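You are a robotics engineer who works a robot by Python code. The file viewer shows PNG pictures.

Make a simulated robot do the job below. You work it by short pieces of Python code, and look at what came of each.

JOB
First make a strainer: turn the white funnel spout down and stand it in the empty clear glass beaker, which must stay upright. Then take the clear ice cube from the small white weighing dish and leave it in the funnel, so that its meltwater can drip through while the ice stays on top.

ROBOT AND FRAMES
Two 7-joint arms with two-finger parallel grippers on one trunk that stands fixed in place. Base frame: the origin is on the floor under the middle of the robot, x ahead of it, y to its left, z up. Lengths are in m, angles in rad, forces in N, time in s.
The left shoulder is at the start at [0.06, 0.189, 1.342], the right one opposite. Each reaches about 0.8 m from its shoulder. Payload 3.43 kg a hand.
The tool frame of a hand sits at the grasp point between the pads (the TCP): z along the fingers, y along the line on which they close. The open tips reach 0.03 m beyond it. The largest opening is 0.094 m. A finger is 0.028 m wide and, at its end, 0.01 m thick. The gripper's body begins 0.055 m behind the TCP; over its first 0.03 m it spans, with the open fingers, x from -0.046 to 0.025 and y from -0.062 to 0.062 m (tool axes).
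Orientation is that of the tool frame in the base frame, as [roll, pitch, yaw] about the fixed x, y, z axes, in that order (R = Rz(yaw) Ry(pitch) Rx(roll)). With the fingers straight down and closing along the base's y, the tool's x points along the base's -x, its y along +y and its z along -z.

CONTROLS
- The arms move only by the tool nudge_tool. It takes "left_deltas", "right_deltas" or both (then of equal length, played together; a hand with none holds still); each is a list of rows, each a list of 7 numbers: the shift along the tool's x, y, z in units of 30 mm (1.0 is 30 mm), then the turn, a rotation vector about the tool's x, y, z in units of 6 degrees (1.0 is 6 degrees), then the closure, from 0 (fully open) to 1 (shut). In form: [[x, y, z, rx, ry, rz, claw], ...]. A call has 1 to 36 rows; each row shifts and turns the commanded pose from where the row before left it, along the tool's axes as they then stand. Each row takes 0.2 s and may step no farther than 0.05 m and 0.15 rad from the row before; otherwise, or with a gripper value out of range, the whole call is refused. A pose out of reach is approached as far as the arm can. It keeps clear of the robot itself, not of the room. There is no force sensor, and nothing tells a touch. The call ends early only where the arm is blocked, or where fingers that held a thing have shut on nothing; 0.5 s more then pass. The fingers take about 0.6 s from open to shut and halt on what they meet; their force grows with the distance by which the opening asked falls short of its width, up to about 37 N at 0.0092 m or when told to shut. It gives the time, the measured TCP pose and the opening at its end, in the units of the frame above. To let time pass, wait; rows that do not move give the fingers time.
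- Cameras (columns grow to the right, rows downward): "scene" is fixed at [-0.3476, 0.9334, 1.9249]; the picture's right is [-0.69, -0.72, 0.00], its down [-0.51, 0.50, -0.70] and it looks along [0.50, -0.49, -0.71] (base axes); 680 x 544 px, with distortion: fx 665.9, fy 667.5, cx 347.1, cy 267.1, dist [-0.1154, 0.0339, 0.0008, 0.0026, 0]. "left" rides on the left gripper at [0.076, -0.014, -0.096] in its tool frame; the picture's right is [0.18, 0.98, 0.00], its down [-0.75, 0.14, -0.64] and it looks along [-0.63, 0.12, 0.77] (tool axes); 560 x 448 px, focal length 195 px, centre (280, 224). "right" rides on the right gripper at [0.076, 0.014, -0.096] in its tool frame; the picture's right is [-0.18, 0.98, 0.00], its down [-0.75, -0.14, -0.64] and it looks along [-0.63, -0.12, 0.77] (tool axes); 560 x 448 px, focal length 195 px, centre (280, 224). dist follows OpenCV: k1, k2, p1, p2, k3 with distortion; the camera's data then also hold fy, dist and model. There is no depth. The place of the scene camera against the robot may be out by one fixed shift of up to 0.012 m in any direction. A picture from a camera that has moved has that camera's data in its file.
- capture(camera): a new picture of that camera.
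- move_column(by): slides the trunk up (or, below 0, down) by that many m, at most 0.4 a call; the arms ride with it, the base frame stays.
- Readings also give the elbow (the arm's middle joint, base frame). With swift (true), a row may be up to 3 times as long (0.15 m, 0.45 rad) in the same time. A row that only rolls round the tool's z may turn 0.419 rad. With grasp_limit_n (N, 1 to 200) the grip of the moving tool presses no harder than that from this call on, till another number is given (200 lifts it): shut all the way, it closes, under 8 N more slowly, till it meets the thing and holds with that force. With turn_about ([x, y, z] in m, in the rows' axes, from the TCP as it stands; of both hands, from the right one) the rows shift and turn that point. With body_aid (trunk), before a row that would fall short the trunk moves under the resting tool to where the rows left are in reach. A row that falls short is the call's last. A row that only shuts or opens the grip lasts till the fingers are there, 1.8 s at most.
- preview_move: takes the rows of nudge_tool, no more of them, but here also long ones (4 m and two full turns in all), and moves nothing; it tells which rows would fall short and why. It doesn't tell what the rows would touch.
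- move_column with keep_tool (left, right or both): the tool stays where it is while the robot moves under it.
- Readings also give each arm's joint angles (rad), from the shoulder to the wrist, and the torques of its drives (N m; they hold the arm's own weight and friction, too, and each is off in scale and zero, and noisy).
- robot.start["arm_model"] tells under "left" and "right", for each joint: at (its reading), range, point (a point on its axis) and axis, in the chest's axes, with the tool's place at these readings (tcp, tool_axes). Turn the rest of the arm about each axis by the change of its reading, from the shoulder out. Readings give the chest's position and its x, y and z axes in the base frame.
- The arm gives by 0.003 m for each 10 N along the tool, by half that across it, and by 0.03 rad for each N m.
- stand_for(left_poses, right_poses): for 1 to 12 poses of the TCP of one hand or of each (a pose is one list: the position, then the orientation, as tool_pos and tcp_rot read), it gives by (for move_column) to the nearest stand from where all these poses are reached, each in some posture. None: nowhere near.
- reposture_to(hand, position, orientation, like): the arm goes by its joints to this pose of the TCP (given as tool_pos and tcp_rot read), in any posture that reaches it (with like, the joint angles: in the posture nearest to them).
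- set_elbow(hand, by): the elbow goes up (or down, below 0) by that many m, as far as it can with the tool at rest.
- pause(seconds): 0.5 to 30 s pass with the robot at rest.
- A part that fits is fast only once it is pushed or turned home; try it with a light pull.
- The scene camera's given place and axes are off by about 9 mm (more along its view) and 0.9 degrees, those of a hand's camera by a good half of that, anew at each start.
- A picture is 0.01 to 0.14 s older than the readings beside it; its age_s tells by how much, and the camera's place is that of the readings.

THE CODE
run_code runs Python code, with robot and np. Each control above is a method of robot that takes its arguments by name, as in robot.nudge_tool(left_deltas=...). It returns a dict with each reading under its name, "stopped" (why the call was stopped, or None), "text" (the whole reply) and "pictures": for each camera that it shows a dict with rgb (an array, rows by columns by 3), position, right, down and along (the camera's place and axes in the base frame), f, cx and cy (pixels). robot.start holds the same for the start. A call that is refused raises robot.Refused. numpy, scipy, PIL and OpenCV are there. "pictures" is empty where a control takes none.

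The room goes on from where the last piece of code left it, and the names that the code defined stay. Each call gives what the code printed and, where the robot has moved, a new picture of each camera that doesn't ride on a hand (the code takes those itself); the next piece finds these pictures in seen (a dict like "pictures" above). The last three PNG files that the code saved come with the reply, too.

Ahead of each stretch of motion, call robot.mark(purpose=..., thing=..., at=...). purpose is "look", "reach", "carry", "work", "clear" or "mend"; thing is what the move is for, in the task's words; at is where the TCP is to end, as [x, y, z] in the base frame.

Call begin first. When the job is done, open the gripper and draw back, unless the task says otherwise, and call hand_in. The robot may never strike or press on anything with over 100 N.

Request:
begin()

```text
The code runs in /workdir/runs/start0.
t: 0.0
left_tool_pos: [0.292, 0.3541, 1.2775]
left_tcp_rot: [-3.141, 0.0, 3.141]
left_width: 0.0941
left_joint angles: [0.62, 0.12, -0.014, 2.271, 0.002, 0.764, -0.62]
left_joint torques: [-0.01, -6.68, -4.81, -4.03, -0.05, 0.04, -0.01]
left_elbow: [0.1176, 0.2304, 1.6564]
right_tool_pos: [0.3496, 0.005, 1.2166]
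right_tcp_rot: [-3.14, 0.0, 3.141]
right_width: 0.0939
right_joint angles: [-0.588, 0.391, 0.038, 2.072, 0.0, 0.639, 0.588]
right_joint torques: [-0.46, -9.13, -6.82, -3.88, -0.03, 0.2, 0.03]
right_elbow: [0.1945, -0.1018, 1.6207]
trunk travel left (down, up): [-0.914, 0.076]
chest position: [0.0015, 0.0017, 1.343]
chest axes: [[1.0, 0.0, -0.0009], [0.0, 1.0, -0.001], [0.0009, 0.001, 1.0]]
at 0 s; pictures: scene
```

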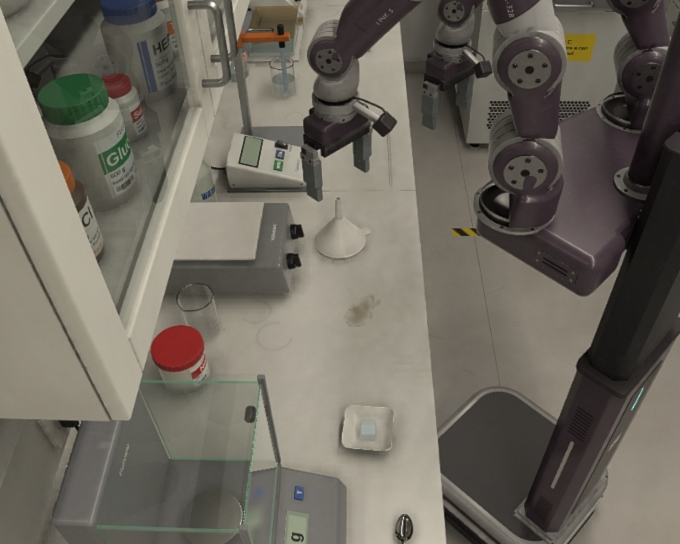

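```python
from PIL import Image
import cv2
print(robot.start.keys())
print(robot.start['arm_model'])
def save(p,name,scale=1,crop=None):
    im=Image.fromarray(p['rgb'])
    if crop: im=im.crop(crop)
    if scale!=1: im=im.resize((int(im.width*scale),int(im.height*scale)),Image.LANCZOS)
    im.save(name)
S0=robot.capture(camera='scene')['pictures']['scene']
L0=robot.capture(camera='left')['pictures']['left']
R0=robot.capture(camera='right')['pictures']['right']
for p in (S0,L0,R0): print({k:v for k,v in p.items() if k!='rgb'})
save(S0,'s.png',2);save(L0,'l.png',2);save(R0,'r.png',2)
```

```text
dict_keys(['stopped', 'text', 't', 'left_tool_pos', 'left_tcp_rot', 'left_width', 'left_joint angles', 'left_joint torques', 'left_elbow', 'right_tool_pos', 'right_tcp_rot', 'right_width', 'right_joint angles', 'right_joint torques', 'right_elbow', 'trunk travel left (down, up)', 'chest position', 'chest axes', 'pictures', 'arm_model'])
{'left': {'at': [0.61924, 0.1199, -0.01361, 2.27032, 0.00122, 0.7648, -0.62012], 'range': [[-2.25147, 2.25147], [-0.31416, 2.70526], [-0.45379, 1.65806], [0.03491, 2.56563], [-2.86234, 2.86234], [-2.00713, 0.95993], [-3.00197, 3.00197]], 'point': [[0.0589, 0.1876, -0.0994], [0.0588, 0.1875, 0.0006], [0.0741, 0.1984, 0.1583], [0.1158, 0.228, 0.3125], [0.185, 0.2774, 0.2742], [0.2888, 0.3515, 0.1417], [0.2889, 0.3515, 0.0717]], 'axis': [[-0.0009, -0.001, 1.0], [-0.5804, 0.8143, 0.0003], [-0.5804, 0.8143, 0.0003], [-0.5804, 0.8143, 0.0003], [-0.5646, -0.4027, 0.7205], [-0.5812, 0.8138, -0.0006], [-0.0015, -0.0003, 1.0]], 'slides': [False, False, False, False, False, False, False], 'tcp': [0.2891, 0.3515, -0.0633], 'tool_axes': [[-1.0, -0.0001, -0.0015], [-0.0001, 1.0, 0.0003], [0.0015, 0.0003, -1.0]]}, 'right': {'at': [-0.5887, 0.39148, 0.03875, 2.07188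, -0.00017, 0.63949, 0.5887], 'range': [[-2.25147, 2.25147], [-0.31416, 2.70526], [-0.45379, 1.65806], [0.03491, 2.56563], [-2.86234, 2.86234], [-2.00713, 0.95993], [-3.00197, 3.00197]], 'point': [[0.0589, -0.19, -0.0997], [0.0588, -0.1901, 0.0003], [0.1091, -0.1566, 0.1471], [0.1902, -0.1025, 0.2771], [0.2564, -0.0583, 0.2284], [0.3478, 0.0028, 0.081], [0.3479, 0.0028, 0.011]], 'axis': [[0.0009, 0.001, -1.0], [-0.5552, 0.8317, 0.0003], [-0.5552, 0.8317, 0.0003], [-0.5552, 0.8317, 0.0003], [0.4971, 0.3321, -0.8016], [-0.5553, 0.8316, 0.0002], [0.0009, 0.0009, -1.0]], 'slides': [False, False, False, False, False, False, False], 'tcp': [0.348, 0.003, -0.124], 'tool_axes': [[-1.0, -0.0001, -0.0009], [-0.0001, 1.0, 0.0009], [0.0009, 0.0009, -1.0]]}}
{'position': array([-0.3476,  0.9334,  1.9249]), 'right': array([-0.6939, -0.72  ,  0.    ]), 'down': array([-0.5141,  0.4954, -0.7002]), 'along': array([ 0.5042, -0.4859, -0.714 ]), 'f': 665.9, 'cx': 347.1, 'cy': 267.1, 'fy': 667.5, 'dist': array([-0.1154,  0.0339,  0.0008,  0.0026,  0.    ]), 'model': 'radial', 'age_s': 0.109}
{'position': array([0.2146, 0.3413, 1.3727]), 'right': array([-0.1832,  0.9831, -0.0018]), 'down': array([0.7529, 0.1415, 0.6428]), 'along': array([ 0.6321,  0.1164, -0.766 ]), 'f': 195.2, 'cx': 280.0, 'cy': 224.0, 'age_s': 0.032}
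{'position': array([0.2742, 0.019 , 1.3119]), 'right': array([1.832e-01, 9.831e-01, 7.000e-04]), 'down': array([ 0.7542, -0.141 ,  0.6413]), 'along': array([ 0.6305, -0.1169, -0.7673]), 'f': 195.2, 'cx': 280.0, 'cy': 224.0, 'age_s': 0.019}
at 0 s; pictures: s.png, l.png, r.png
```

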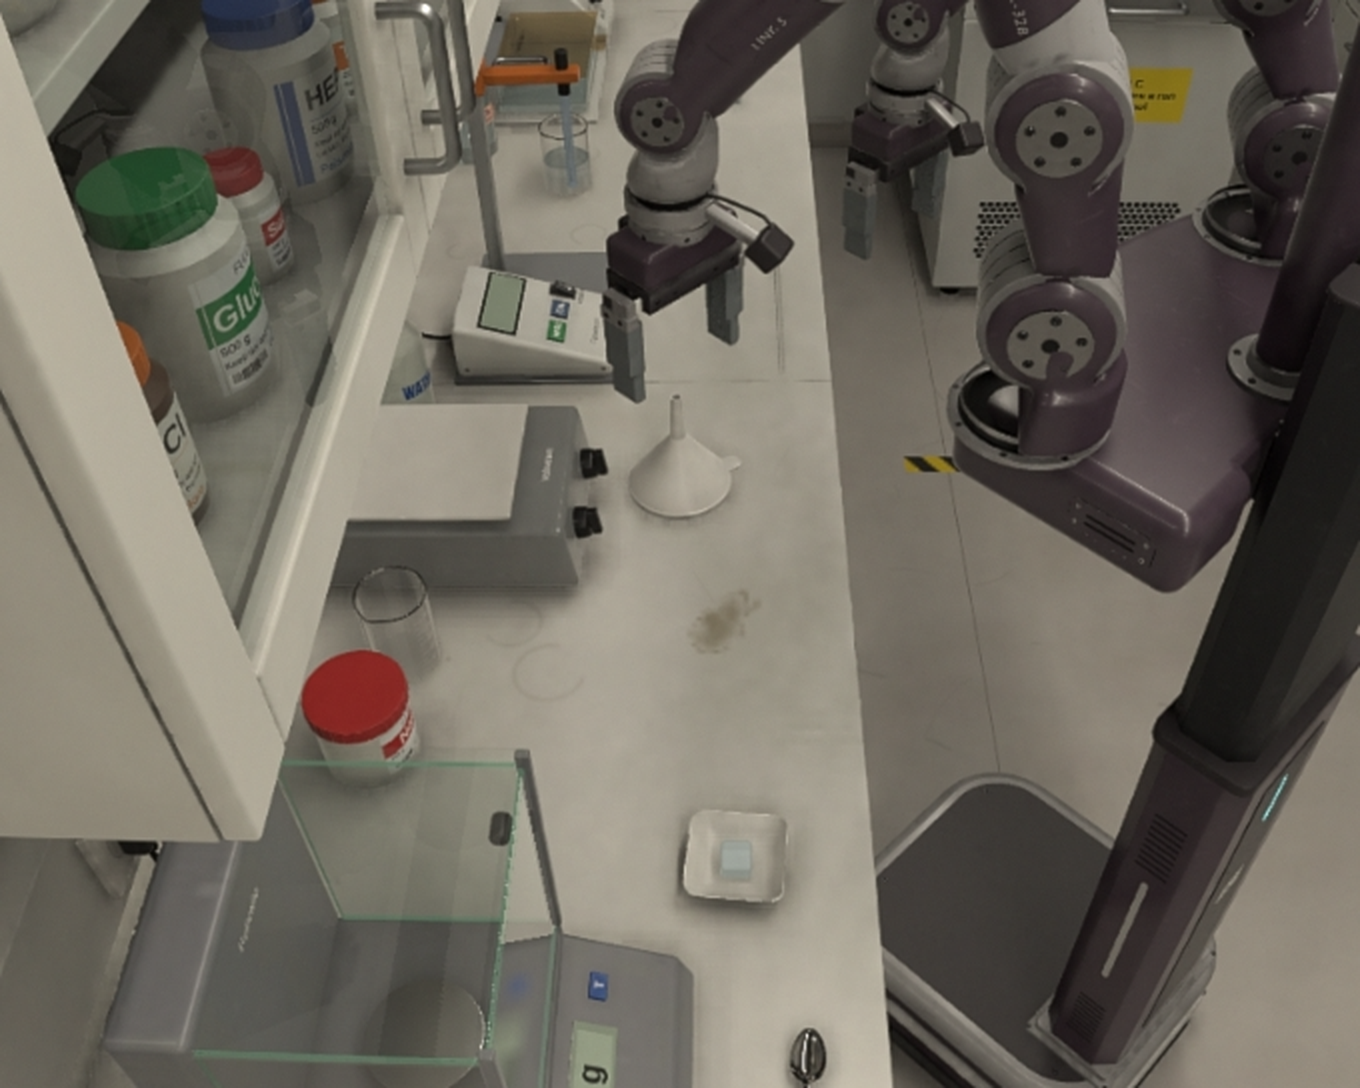

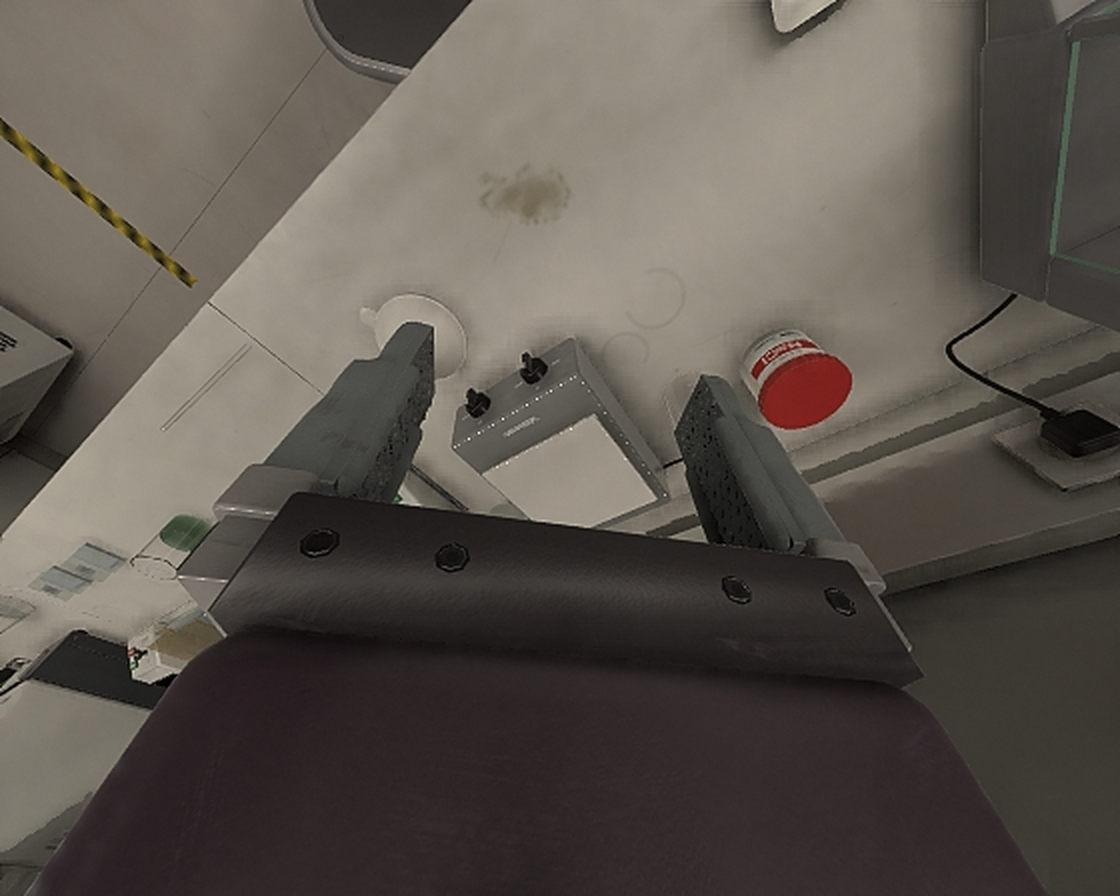

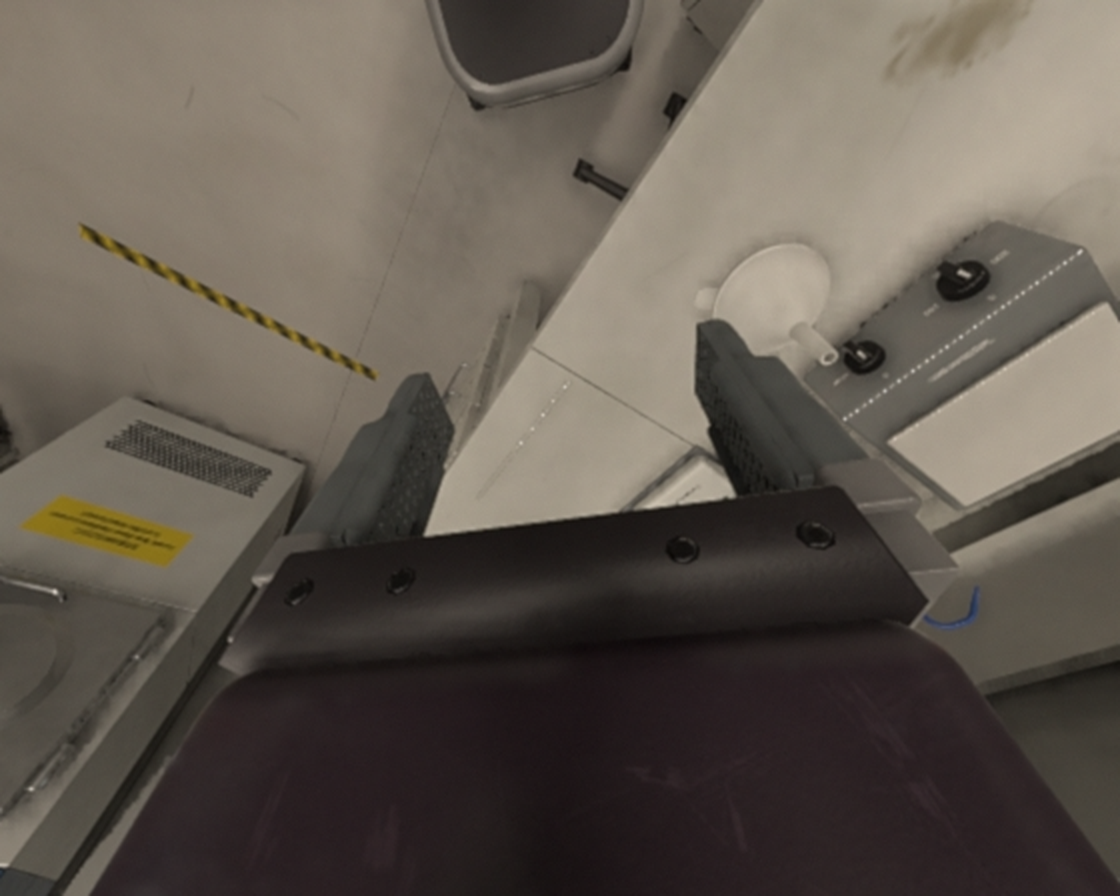

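```python
from PIL import ImageDraw
def ray(p,u,v):
    fy=p.get('fy',p['f'])
    if 'dist' in p:
        K=np.array([[p['f'],0,p['cx']],[0,fy,p['cy']],[0,0,1]])
        x,y=cv2.undistortPoints(np.array([[[u,v]]],float),K,np.array(p['dist']))[0,0]
    else: x,y=(u-p['cx'])/p['f'],(v-p['cy'])/fy
    d=x*p['right']+y*p['down']+p['along']
    return np.array(p['position']),d/np.linalg.norm(d)
def proj(p,X):
    X=np.atleast_2d(X)-p['position']
    c=np.stack([X@p['right'],X@p['down'],X@p['along']],1)
    fy=p.get('fy',p['f'])
    K=np.array([[p['f'],0,p['cx']],[0,fy,p['cy']],[0,0,1]])
    uv,_=cv2.projectPoints(c,np.zeros(3),np.zeros(3),K,np.array(p.get('dist',np.zeros(5)),float))
    return uv[:,0,:]
def onz(p,u,v,z):
    o,d=ray(p,u,v);return o+d*(z-o[2])/d[2]
def tri(*obs):
    A=np.zeros((3,3));b=np.zeros(3)
    rs=[ray(*o) for o in obs]
    for o,d in rs:
        M=np.eye(3)-np.outer(d,d);A+=M;b+=M@o
    X=np.linalg.solve(A,b)
    return X,[round(float(np.linalg.norm(np.cross(X-o,d))),4) for o,d in rs]
def zoom(p,crop,scale,name=None,step=10,pts=None):
    im=Image.fromarray(p['rgb']).crop(crop)
    im=im.resize((im.width*scale,im.height*scale),Image.BICUBIC)
    d=ImageDraw.Draw(im)
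    for u in range((crop[0]//step+1)*step,crop[2],step):
        x=(u+.5-crop[0])*scale; d.line([(x,0),(x,8)],fill=(255,255,0)); d.text((x+2,8),str(u),fill=(255,255,0))
    for v in range((crop[1]//step+1)*step,crop[3],step):
        y=(v+.5-crop[1])*scale; d.line([(0,y),(8,y)],fill=(255,255,0)); d.text((10,y-5),str(v),fill=(255,255,0))
    if pts is not None:
        for u,v in pts:
            x=(u+.5-crop[0])*scale;y=(v+.5-crop[1])*scale
            d.ellipse([x-1.2,y-1.2,x+1.2,y+1.2],fill=(255,0,0))
    if name: im.save(name)
    return im
zoom(S0,(290,185,390,275),10,'a.png');zoom(S0,(140,270,250,400),8,'b.png');zoom(S0,(325,390,415,470),10,'c.png')
np.set_printoptions(precision=4,suppress=True)
print('stain',tri((S0,361,311),(L0,263,98),(R0,478,17)))
print('seam edge',tri((S0,415,190.5),(L0,104.5,151),(R0,266,173.5)))
print('spout tip',tri((S0,338,199),(R0,414,178)))
print('knob1',tri((S0,294,260),(L0,266,183),(R0,481,138)))
print('knob2',tri((S0,297,231),(L0,238,200),(R0,431,177)))
print('redlid',tri((S0,178,345),(L0,403,196)))
print('ring',tri((S0,274,336),(L0,328,149)))
```

```text
stain (array([0.2748, 0.3102, 0.902 ]), [0.0113, 0.0083, 0.0041])
seam edge (array([ 0.4517, -0.0482,  0.9065]), [0.0119, 0.0079, 0.0057])
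spout tip (array([0.4468, 0.1983, 1.03  ]), [0.0043, 0.0043])
knob1 (array([0.4348, 0.3429, 0.9576]), [0.0086, 0.0069, 0.0037])
knob2 (array([0.4968, 0.2802, 0.9572]), [0.0079, 0.0063, 0.0044])
redlid (array([0.3865, 0.6506, 0.9956]), [0.007, 0.007])
ring (array([0.3433, 0.4762, 0.9081]), [0.0083, 0.0083])
at 0 s; pictures: a.png, b.png, c.png
```

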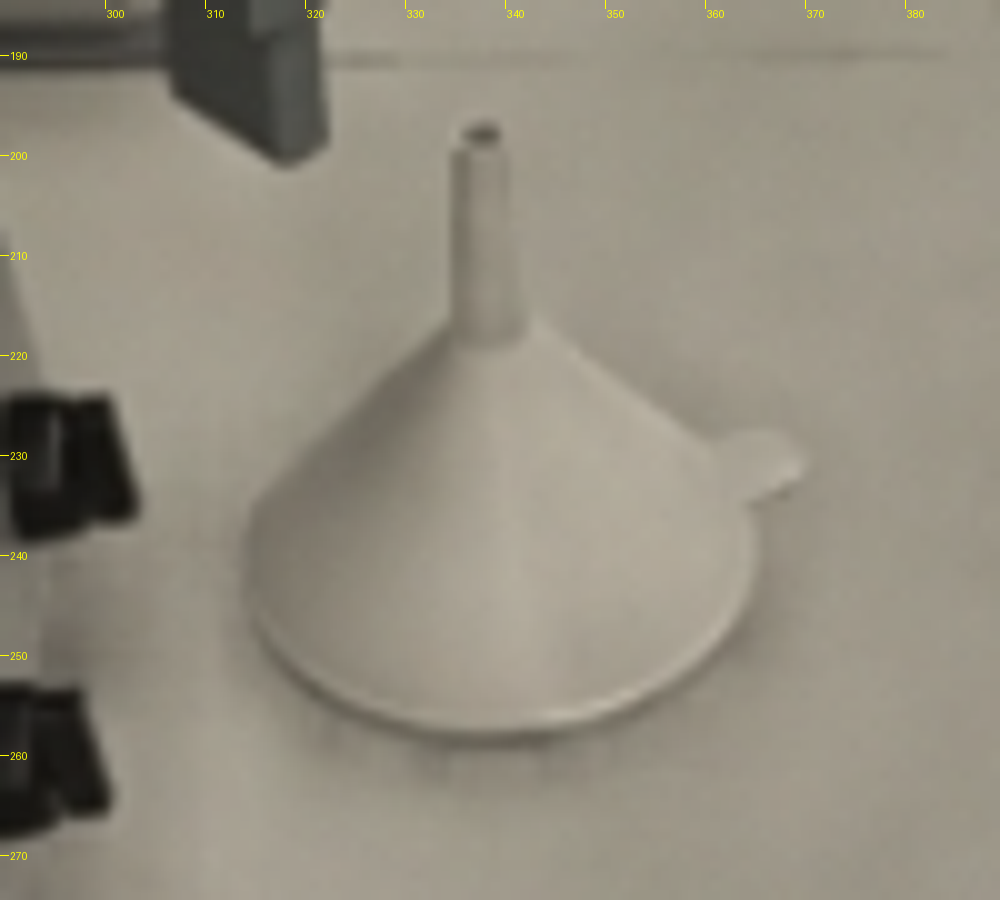

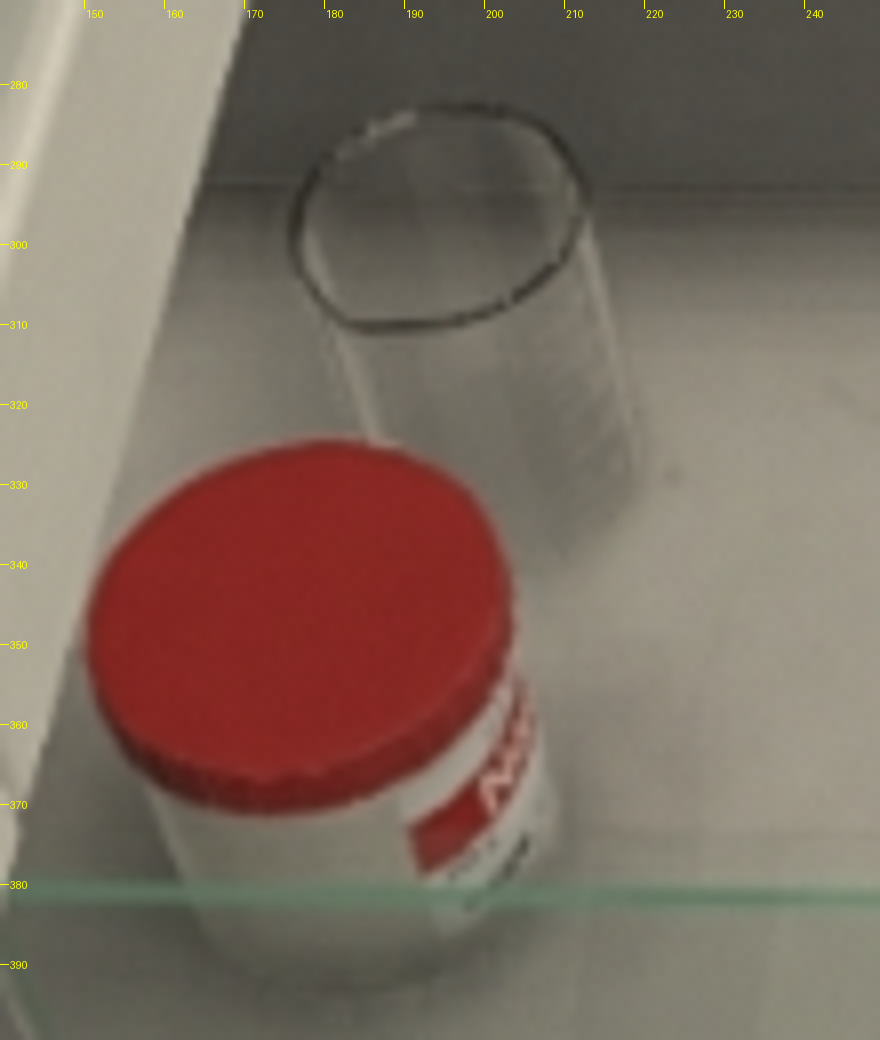

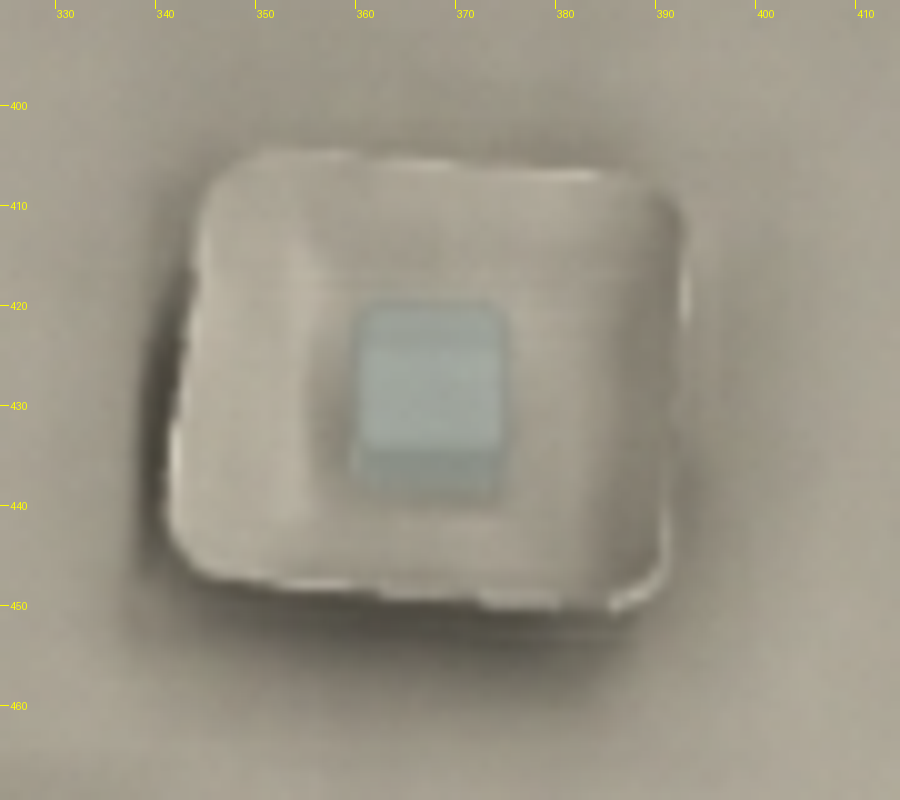

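```python
zoom(L0,(165,120,355,280),6,'a.png');zoom(R0,(335,95,560,265),5,'b.png');zoom(S0,(160,180,320,360),6,'c.png')
```

```text
at 0 s; pictures: a.png, b.png, c.png
```

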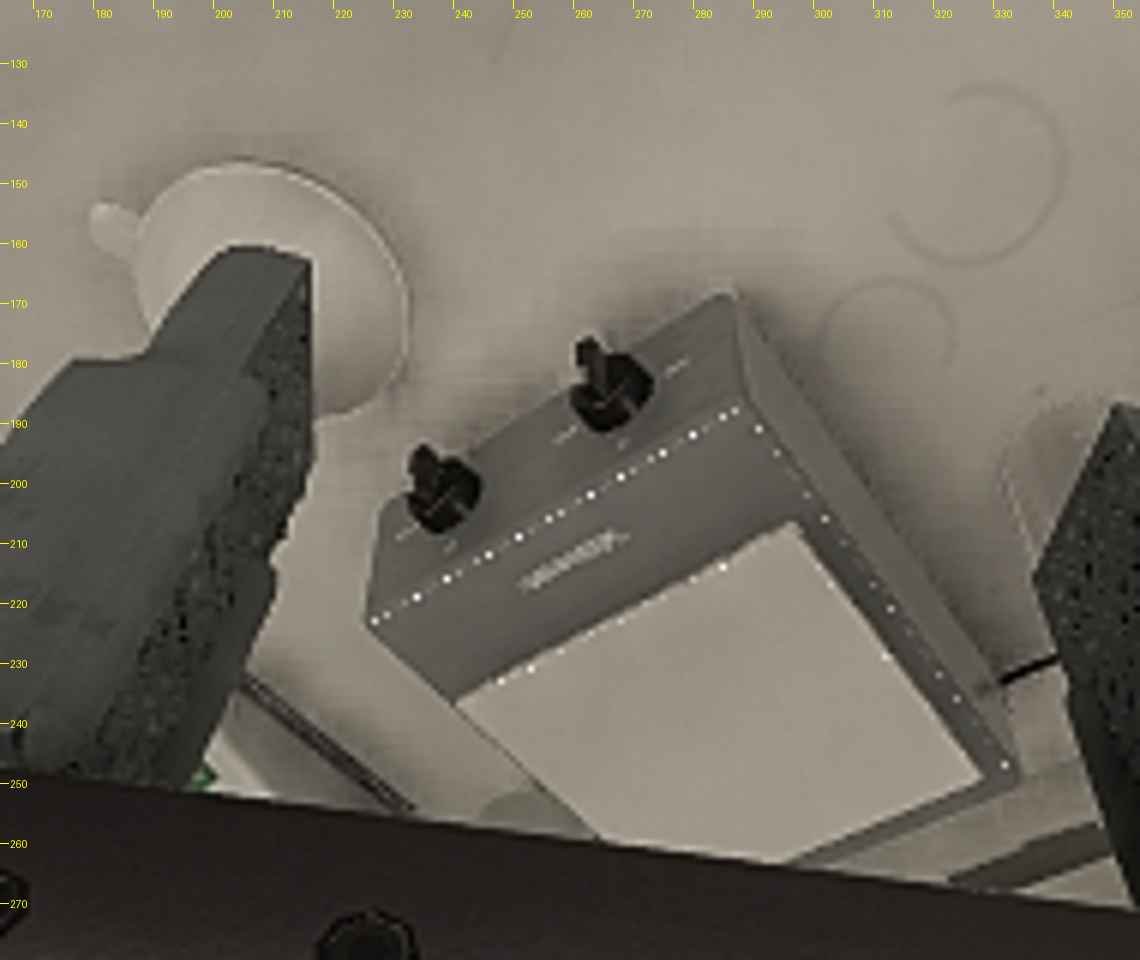

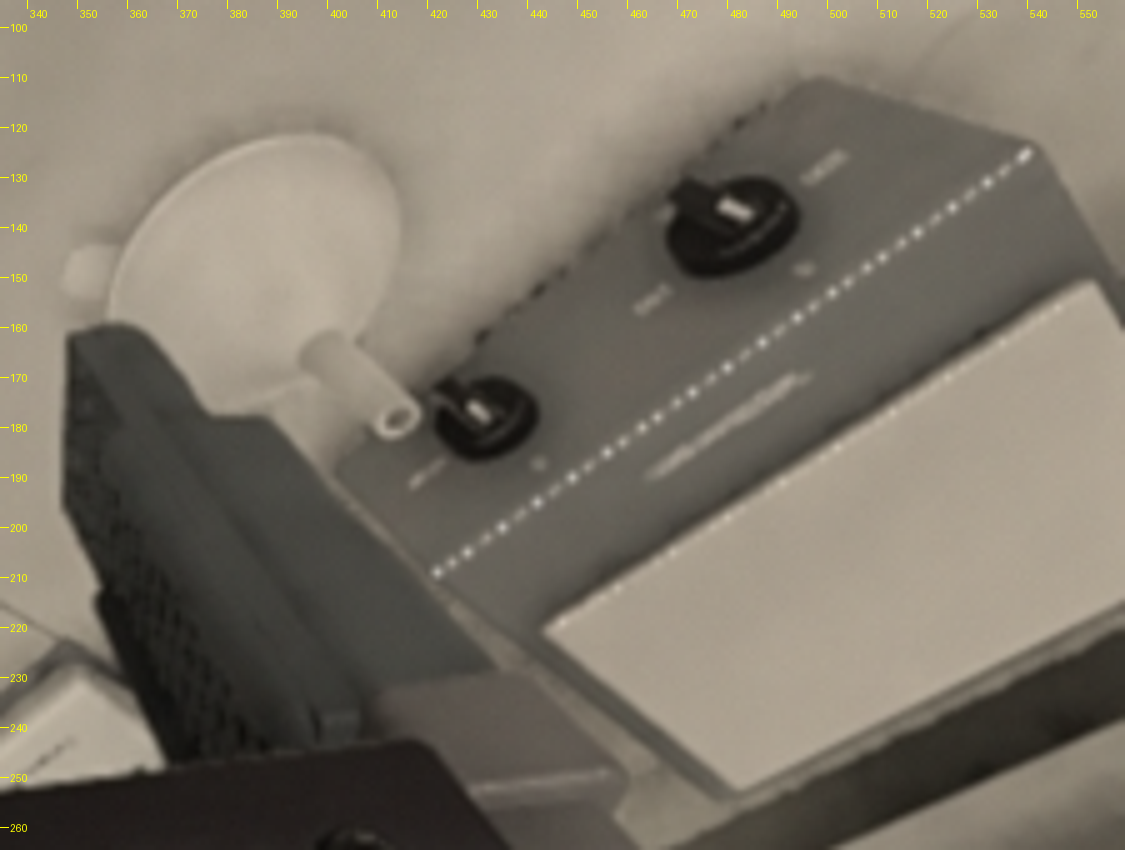

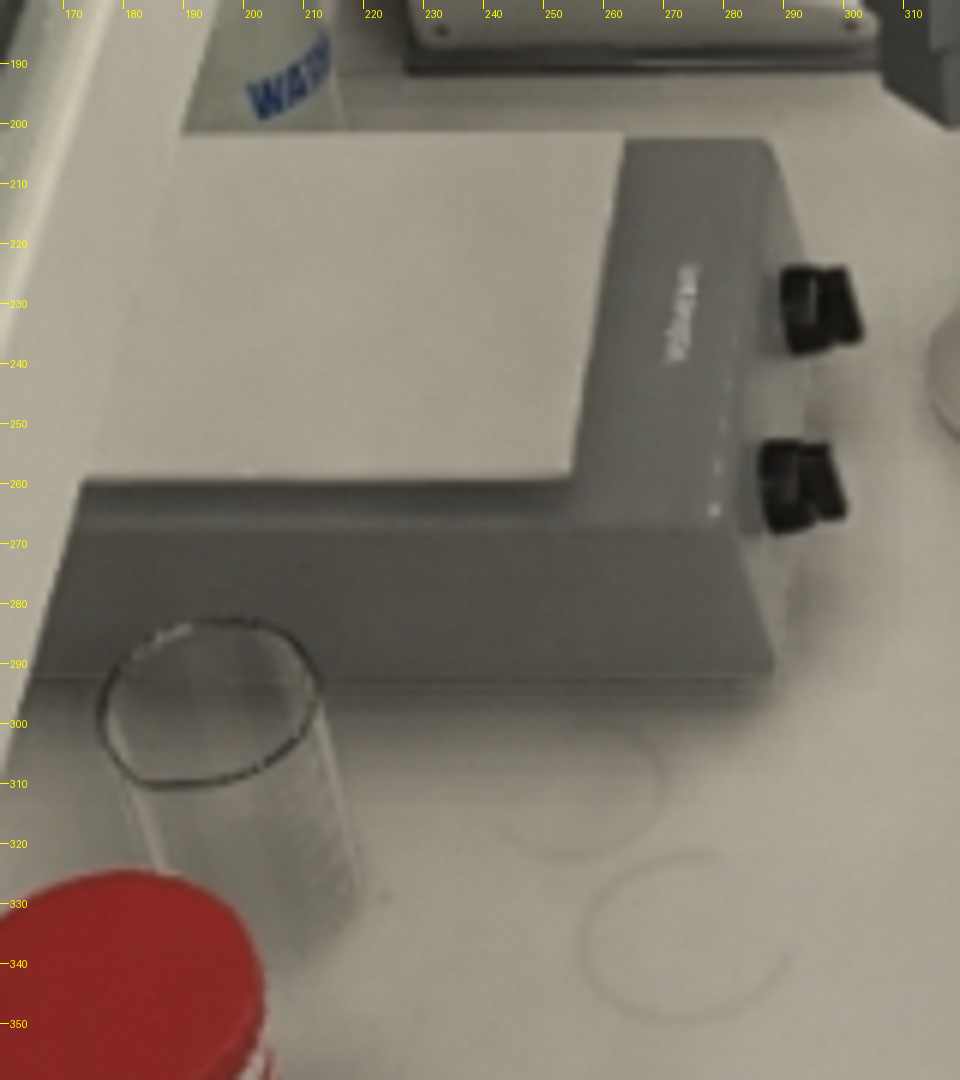

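```python
from scipy.spatial.transform import Rotation as Rot
def Rm(rpy): return Rot.from_euler('xyz',rpy).as_matrix()
st=robot.start
def pose(r,h): return np.array(r[h+'_tool_pos']),Rm(r[h+'_tcp_rot'])
def tips(r,h):
    p,R=pose(r,h);w=r[h+'_width']/2
    return np.array([p+R@np.array([x,s*y,0.03]) for s in(-1,1) for y in (w,w+0.01) for x in(-0.014,0.014)])
a=zoom(S0,(290,120,385,210),8,None,pts=proj(S0,tips(st,'left')))
b=zoom(S0,(405,60,490,150),8,None,pts=proj(S0,tips(st,'right')))
def hcat(ims,name):
    W=sum(i.width for i in ims);H=max(i.height for i in ims);o=Image.new('RGB',(W,H));x=0
    for i in ims:o.paste(i,(x,0));x+=i.width
    o.save(name)
hcat([a,b],'a.png')
zoom(L0,(170,140,400,240),6,'b.png',pts=proj(L0,tips(st,'left')))
zoom(R0,(170,140,400,240),6,'c.png',pts=proj(R0,tips(st,'right')))
for h,c in(('left',L0),('right',R0)):
    p,R=pose(st,h);print(R.T@(c['position']-p),R.T@c['right'],R.T@c['down'],R.T@c['along'])
    print(proj(c,tips(st,h)))
```

```text
[ 0.0774 -0.0129 -0.0952] [0.1838 0.983  0.0012] [-0.7528  0.1416 -0.6429] [-0.632   0.1172  0.7659]
[[214.5054 202.4558]
 [213.334  168.3838]
 [201.065  200.4246]
 [198.0644 165.7723]
 [331.374  220.1182]
 [344.7577 190.8609]
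 [342.8572 221.8536]
 [357.5418 193.0473]]
[ 0.0754  0.0138 -0.0953] [-0.1826  0.9832 -0.0023] [-0.7543 -0.1416 -0.6411] [-0.6306 -0.1153  0.7675]
[[226.5536 218.739 ]
 [212.8706 189.0336]
 [214.9956 220.4962]
 [199.9964 191.2471]
 [343.8248 200.9097]
 [344.8072 166.3492]
 [357.3275 198.8568]
 [360.1534 163.7107]]
at 0 s; pictures: a.png, b.png, c.png
```

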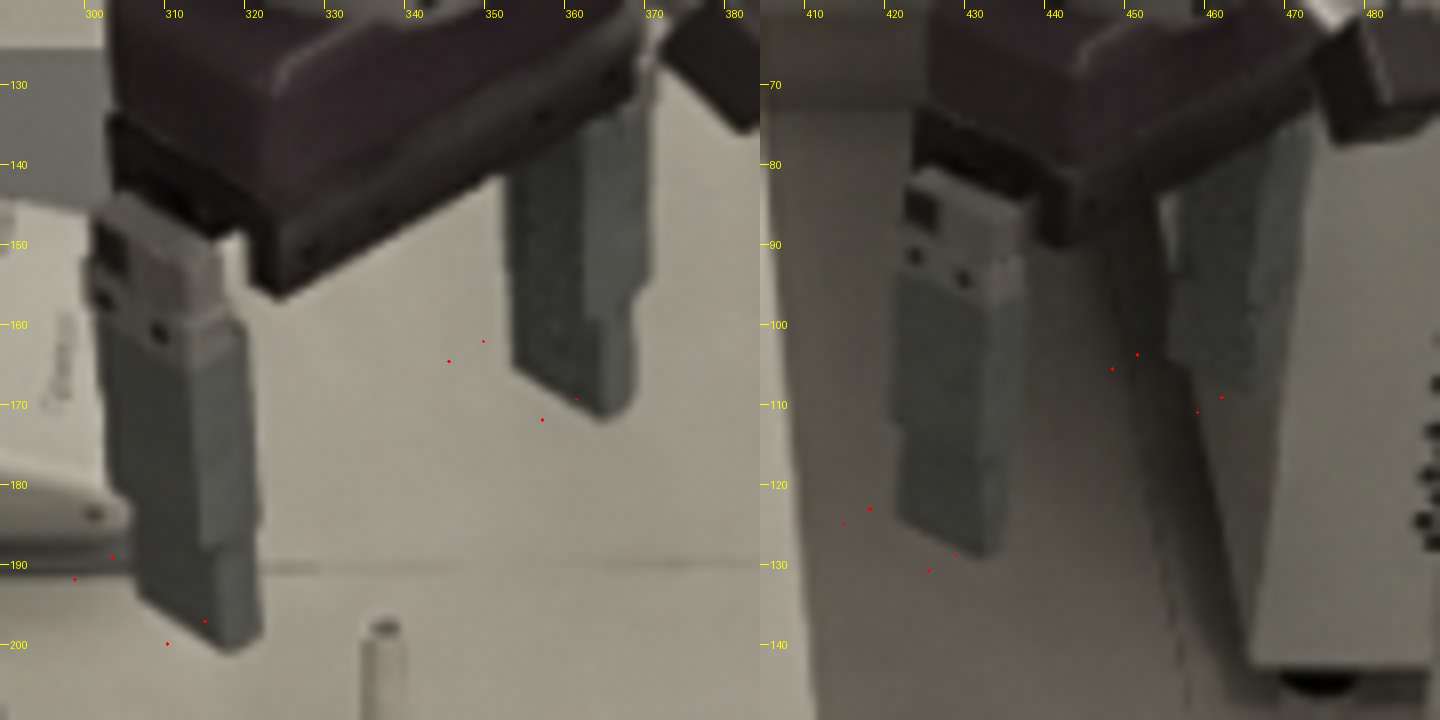

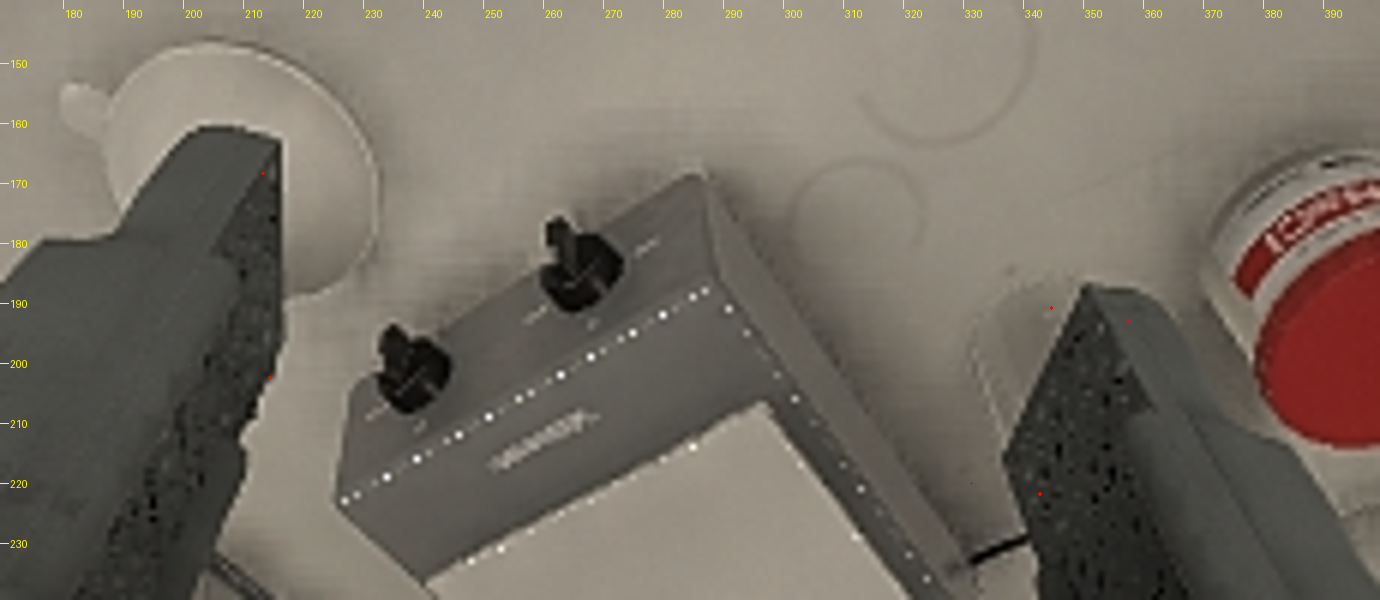

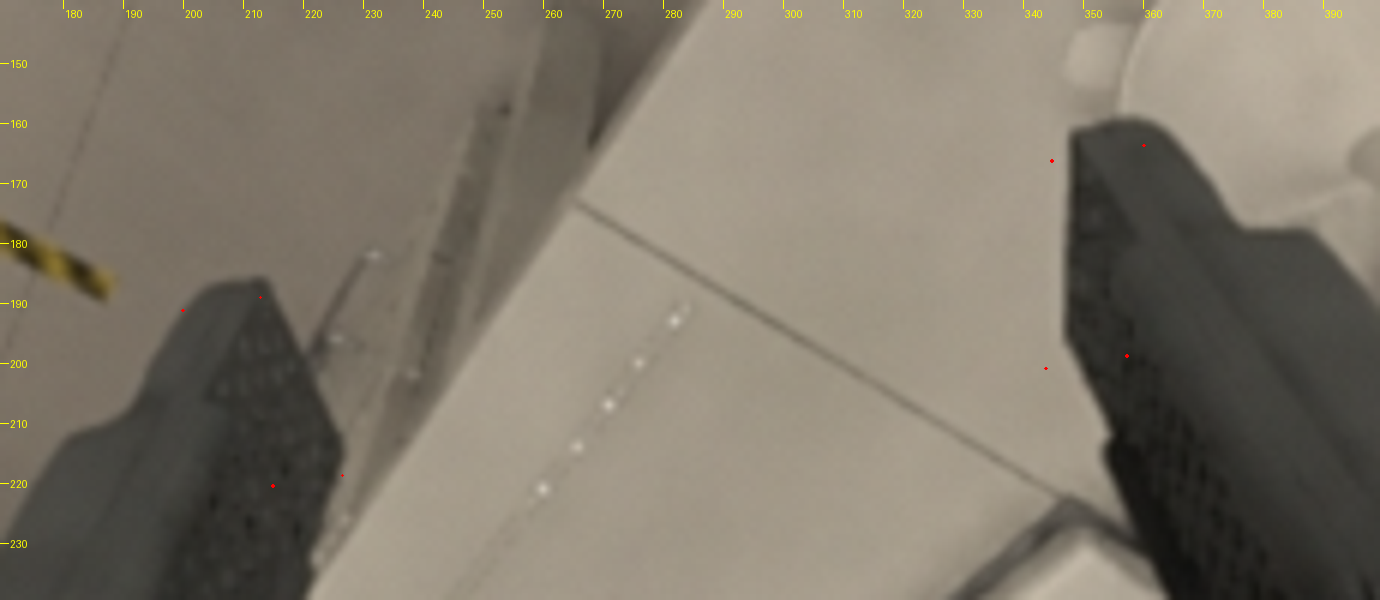

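```python
from scipy.optimize import least_squares
r=robot.capture(camera='left');print(r['text'])
def corr(p,c):
    A=np.stack([p['right'],p['down'],p['along']],1)
    U,_,Vt=np.linalg.svd(A);A=U@Vt
    q=dict(p);q['position']=p['position']+A@c[:3]
    B=A@Rot.from_rotvec(c[3:]).as_matrix()
    q['right'],q['down'],q['along']=B.T
    return q
PIC={'S0':(S0,0),'L0':(L0,1),'R0':(R0,2)}
def tp(r,h,v): p,R=pose(r,h);return p+R@np.array(v)
w=0.047
known=[('L0',tp(st,'left',v),uv) for v,uv in [((-.014,-w,.03),(216.7,196.5)),((.014,-w,.03),(216.2,162.8)),((-.014,w,.03),(336.5,215.7)),((.014,w,.03),(350.3,186.5))]]
known+=[('R0',tp(st,'right',v),uv) for v,uv in [((-.014,-w,.03),(227,215)),((.014,-w,.03),(213.7,185.5)),((-.014,w,.03),(346.8,196)),((.014,w,.03),(347.8,161.2))]]
known+=[('S0',tp(st,'left',v),uv) for v,uv in [((-.014,-w,.03),(353.5,165.5)),((.014,-w,.03),(364.7,172.5)),((-.014,w+.01,.03),(306.6,194)),((.014,w+.01,.03),(317.5,201.7)),((.014,w,.03),(322.3,199))]]
known+=[('S0',tp(st,'right',v),uv) for v,uv in [((-.014,w+.01,.03),(421.5,124.3)),((.014,w+.01,.03),(432.3,129.8)),((-.014,-w,.03),(455.3,104.5))]]
pts={'plate1':[('S0',254.5,258.5),('L0',296.7,206.3),('R0',553,150.5)],
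'plate2':[('S0',263.5,201.5),('L0',240.3,236.8),('R0',443,220.7)],
'body1':[('S0',280,267),('L0',289,187),('R0',542,124)],
'body2':[('S0',287,202.7),('L0',225.5,223.5),('R0',419.5,211)],
'bot1':[('S0',288.3,291),('L0',286,168),('R0',498,110)],
'T_speck':[('S0',223.5,329),('L0',338,184.2)],
'T_ring1':[('S0',274,335.5),('L0',327,148.7)],
'T_ring2':[('S0',256.5,311),('L0',312.3,177.3)],
'T_seam':[('S0',414.5,190.2),('L0',104.3,150.7),('R0',265,173.3)],
'spout':[('S0',337.7,197.8),('R0',414,178.2)],
'tab':[('S0',369.5,230),('L0',179.5,155.5),('R0',347,148.5)]}
def BA():
    names=list(pts)
    X0=np.array([tri(*[(PIC[k][0],u,v) for k,u,v in pts[n]])[0] for n in names])
    def res(x):
        C=x[:18].reshape(3,6);zt=x[18];X=x[19:].reshape(-1,3)
        cams={k:corr(p,C[i]) for k,(p,i) in PIC.items()}
        r=[C[0,:3]/.008,C[0,3:]/.012,C[1:,:3].ravel()/.0035,C[1:,3:].ravel()/.006]
        for k,P,uv in known: r.append((proj(cams[k],P)[0]-uv)/0.8)
        for n,P in zip(names,X):
            for k,u,v in pts[n]: r.append((proj(cams[k],P)[0]-(u,v))/0.7)
            if n.startswith('T_'): r.append([(P[2]-zt)/.0005])
        return np.concatenate(r)
    s=least_squares(res,np.r_[np.zeros(18),.9,X0.ravel()],loss='soft_l1')
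    C=s.x[:18].reshape(3,6);print(C,'table',s.x[18],'rms',np.sqrt(np.mean(s.fun**2)),abs(s.fun).max())
    X=dict(zip(names,s.x[19:].reshape(-1,3)))
    return C,s.x[18],X
C,ZT,X=BA()
for k,v in X.items():print(k,v)
Sc,Lc,Rc=corr(S0,C[0]),corr(L0,C[1]),corr(R0,C[2])
```

```text
taken
[[-0.0015 -0.0027  0.005  -0.0003 -0.0117  0.015 ]
 [-0.0024  0.0031  0.003   0.     -0.0023 -0.0043]
 [-0.0008  0.0025  0.0022 -0.0019 -0.004   0.0044]] table 0.8972902813279365 rms 0.48765752495143644 1.631867548094793
plate1 [0.4682 0.4248 0.9979]
plate2 [0.5921 0.3014 0.9977]
body1 [0.4264 0.3969 0.9851]
body2 [0.5678 0.2577 0.9826]
bot1 [0.4184 0.3888 0.9126]
T_speck [0.444  0.5392 0.8973]
T_ring1 [0.3594 0.4777 0.8973]
T_ring2 [0.4352 0.463  0.8973]
T_seam [ 0.4646 -0.0524  0.8973]
spout [0.4614 0.2021 1.0243]
tab [0.4414 0.1279 0.8992]
at 0 s; pictures: none, as the robot has not moved
```

```python
def circfit(P):
    A=np.c_[2*P[:,:2],np.ones(len(P))];s=np.linalg.lstsq(A,(P[:,:2]**2).sum(1),rcond=None)[0]
    return s[:2],np.sqrt(s[2]+s[:2]@s[:2])
rimS=[(314,242),(315.3,247),(320,252.5),(328,256.3),(338,257.6),(348,256.3),(356,252.8),(362,247.5),(365.3,240.5),(364.3,235.5)]
rimL=[(187.3,165),(188,156.5),(195,148.7),(205,146.3),(215,149),(225,156),(231,165),(233,174),(229,184),(220,188.5)]
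rimR=[(356,157),(359,145),(368,132),(380,123.7),(394,121),(406,124),(413,132),(414.7,142),(411,154)]
for c,pp in((Sc,rimS),(Lc,rimL),(Rc,rimR)): print(circfit(np.array([onz(c,u,v,ZT+.002) for u,v in pp])))
print('junction',tri((Sc,338.5,217),(Rc,399.5,165.3)))
bk=[(176.3,299),(178,293),(183,287.5),(191,283.7),(198,282.8),(206,284.7),(211,290),(212.5,296),(209.5,302.5),(203,307.3),(195,310),(178.5,305.5)]
for z in(.98,.99,1.0):print(z,circfit(np.array([onz(Sc,u,v,z) for u,v in bk])))
E=X['plate2']-X['plate1'];E[2]=0;E/=np.linalg.norm(E);N=np.array([-E[1],E[0],0]);Z=np.array([0,0,1.]);print(E,N)
def ne(p):return np.array([p@N,p@E,p[2]])
for k,v in X.items():print(k,ne(v))
print('ice top',[onz(Sc,u,v,ZT+.026) for u,v in[(360,419.6),(375.2,419.8),(375.2,434.5),(360,434.3)]])
print('ice bot',[onz(Sc,u,v,ZT+.002) for u,v in[(374.8,439.5),(360,439.3)]])
print('dish',[onz(Sc,u,v,ZT+.024) for u,v in[(345,404),(393.5,407),(391.3,451),(340.3,447)]])
print('redlid',tri((Sc,177,345.5),(Lc,403,196)))
print('balance corners',tri((Sc,171,459),(Lc,527,127)))
ims=[zoom(S0,(40,360,360,544),3,step=20),zoom(L0,(370,0,560,300),3,step=20)];hcat(ims,'a.png')
```

```text
(array([0.4664, 0.1985]), np.float64(0.05779041634119663))
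(array([0.4645, 0.2003]), np.float64(0.057500836867911125))
(array([0.4629, 0.2054]), np.float64(0.058348487765959245))
junction (array([0.4614, 0.2029, 0.9723]), [0.0002, 0.0002])
0.98 (array([0.4861, 0.5627]), np.float64(0.03530262728420936))
0.99 (array([0.4773, 0.5666]), np.float64(0.034928349474004944))
1.0 (array([0.4685, 0.5705]), np.float64(0.0345540716637911))
[ 0.7083 -0.7059  0.    ] [0.7059 0.7083 0.    ]
plate1 [0.6314 0.0318 0.9979]
plate2 [0.6314 0.2066 0.9977]
body1 [0.5821 0.0219 0.9851]
body2 [0.5833 0.2203 0.9826]
bot1 [0.5707 0.0219 0.9126]
T_speck [ 0.6953 -0.0661  0.8973]
T_ring1 [ 0.5921 -0.0827  0.8973]
T_ring2 [ 0.6352 -0.0186  0.8973]
T_seam [0.2909 0.3661 0.8973]
spout [0.4689 0.1842 1.0243]
tab [0.4021 0.2223 0.8992]
ice top [array([0.0948, 0.5024, 0.9233]), array([0.0761, 0.484 , 0.9233]), array([0.056 , 0.5046, 0.9233]), array([0.0744, 0.5227, 0.9233])]
ice bot [array([0.0592, 0.5019, 0.8993]), array([0.0775, 0.5198, 0.8993])]
dish [array([0.1367, 0.4979, 0.9213]), array([0.0724, 0.4419, 0.9213]), array([0.0161, 0.5071, 0.9213]), array([0.0814, 0.5624, 0.9213])]
redlid (array([0.4018, 0.6573, 0.9888]), [0.0009, 0.0009])
balance corners (array([0.2263, 0.7925, 0.9856]), [0.0021, 0.0021])
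at 0 s; pictures: a.png
```

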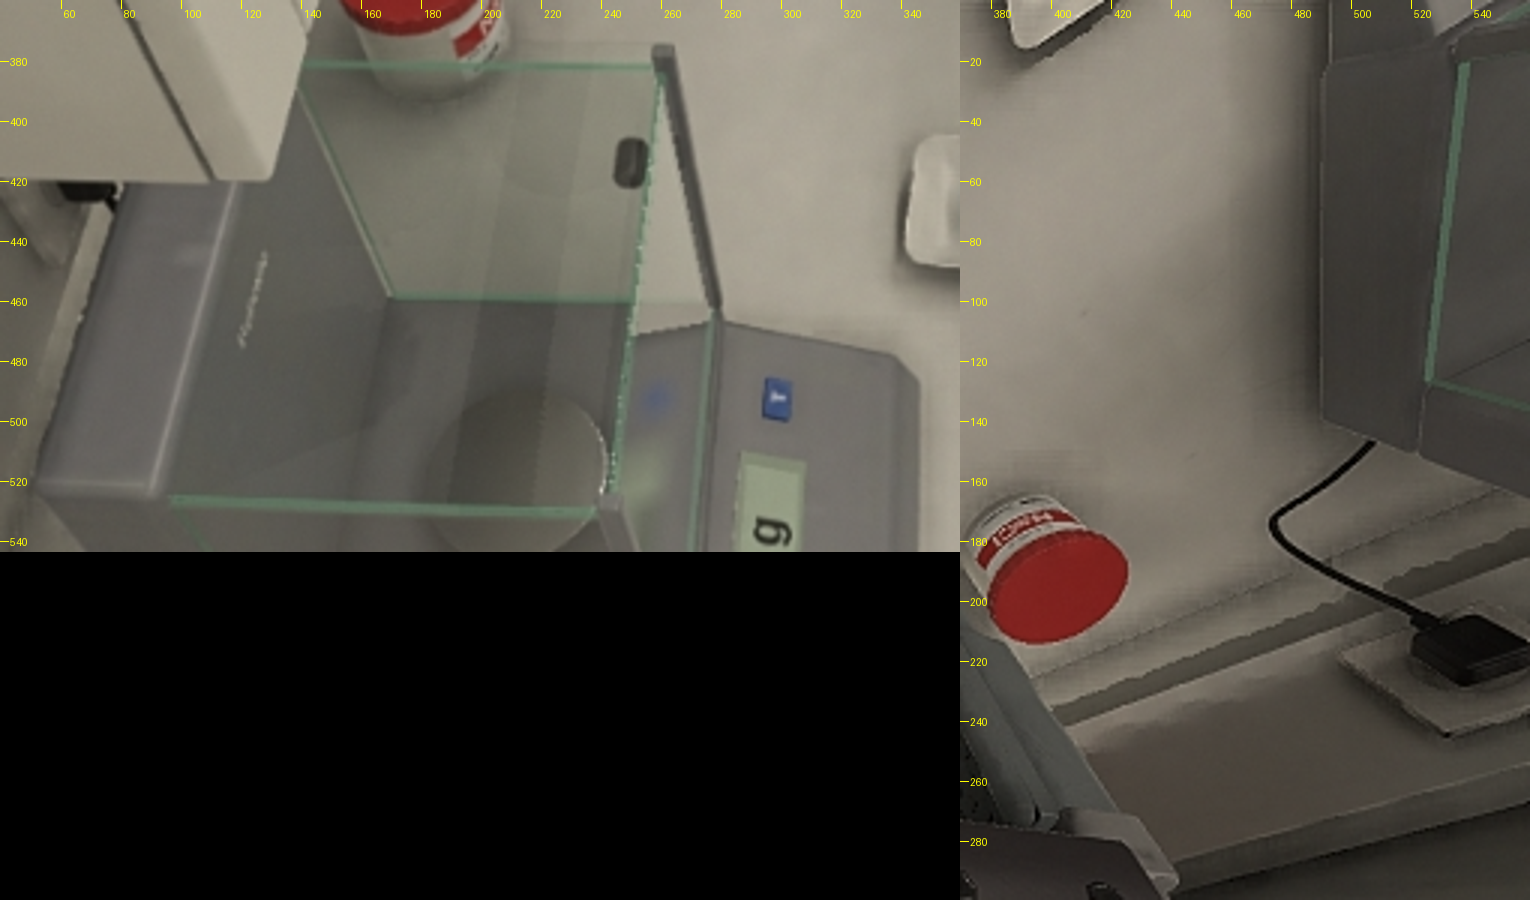

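```python
AM=st['arm_model']
CH=np.array(st['chest position']);CA=np.array(st['chest axes']).T
def fk(h,q,dz=0,full=False):
    m=AM[h];R=np.eye(3);t=np.zeros(3);P=[];A=[]
    for i in range(7):
        p=np.array(m['point'][i]);a=np.array(m['axis'][i]);a=a/np.linalg.norm(a)
        P.append(R@p+t);A.append(R@a)
        Ri=Rot.from_rotvec(a*(q[i]-m['at'][i])).as_matrix()
        t=t+R@(p-Ri@p);R=R@Ri
    o=CH+[0,0,dz]
    tcp=CA@(R@np.array(m['tcp'])+t)+o;Rt=CA@R@np.array(m['tool_axes']).T
    if full:return tcp,Rt,np.array(P)@CA.T+o,np.array(A)@CA.T
    return tcp,Rt
def ik(h,p,R,q0,dz=0,it=60):
    lo,hi=np.array(AM[h]['range']).T;q=np.array(q0,float)
    for _ in range(it):
        t,Rt,P,A=fk(h,q,dz,True)
        e=np.r_[p-t,0.2*Rot.from_matrix(R@Rt.T).as_rotvec()]
        if np.linalg.norm(e)<1e-4:break
        J=np.r_[np.cross(A,t-P).T,0.2*A.T]
        for k in range(2):
            dq=J.T@np.linalg.solve(J@J.T+1e-4*np.eye(6),e)
            bad=((q<=lo)&(dq<0))|((q>=hi)&(dq>0));J[:,bad]=0
        q=np.clip(q+dq*min(1,.3/(abs(dq).max()+1e-9)),lo,hi)
    return q,np.linalg.norm(e)
for h in('left','right'):print(fk(h,st[h+'_joint angles'])[0],st[h+'_tool_pos'])
for z in(1.3,1.35,1.4,1.45,1.5):print('cab',ne(onz(Sc,130,419,z)),ne(onz(Sc,173,260,z)),ne(onz(Sc,205,150,z)))
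for z in(1.15,1.2,1.25):print('post top',ne(onz(Sc,261,377,z)))
print('post bot',ne(onz(Sc,278,463,.985)))
BK=np.array([.473,.5685,.995]);FU=np.array([.4617,.2023,.9]);ICE=np.array([.0753,.5034,.912])
print(ne(BK),ne(FU),ne(ICE),ne(np.array([.06,.189,1.342])),ne(np.array([.06,-.189,1.342])),ne(np.array([0.4018, 0.6573, 0.9888])))
```

```text
[0.2905 0.3532 1.279 ] [0.292, 0.3541, 1.2775]
[0.3498 0.0046 1.219 ] [0.3496, 0.005, 1.2166]
cab [ 0.673  -0.5206  1.3   ] [ 0.6726 -0.2746  1.3   ] [ 0.6711 -0.024   1.3   ]
cab [ 0.6525 -0.551   1.35  ] [ 0.6522 -0.3248  1.35  ] [ 0.6508 -0.0943  1.35  ]
cab [ 0.632  -0.5814  1.4   ] [ 0.6317 -0.3749  1.4   ] [ 0.6304 -0.1645  1.4   ]
cab [ 0.6115 -0.6118  1.45  ] [ 0.6112 -0.425   1.45  ] [ 0.61   -0.2348  1.45  ]
cab [ 0.591  -0.6422  1.5   ] [ 0.5907 -0.4752  1.5   ] [ 0.5897 -0.305   1.5   ]
post top [ 0.5612 -0.3581  1.15  ]
post top [ 0.5519 -0.3931  1.2   ]
post top [ 0.5426 -0.4281  1.25  ]
post bot [ 0.5494 -0.4037  0.985 ]
[ 0.7366 -0.0663  0.995 ] [0.4692 0.1842 0.9   ] [ 0.4097 -0.302   0.912 ] [ 0.1762 -0.0909  1.342 ] [-0.0915  0.1759  1.342 ] [ 0.7492 -0.1794  0.9888]
at 0 s; pictures: none, as the robot has not moved
```

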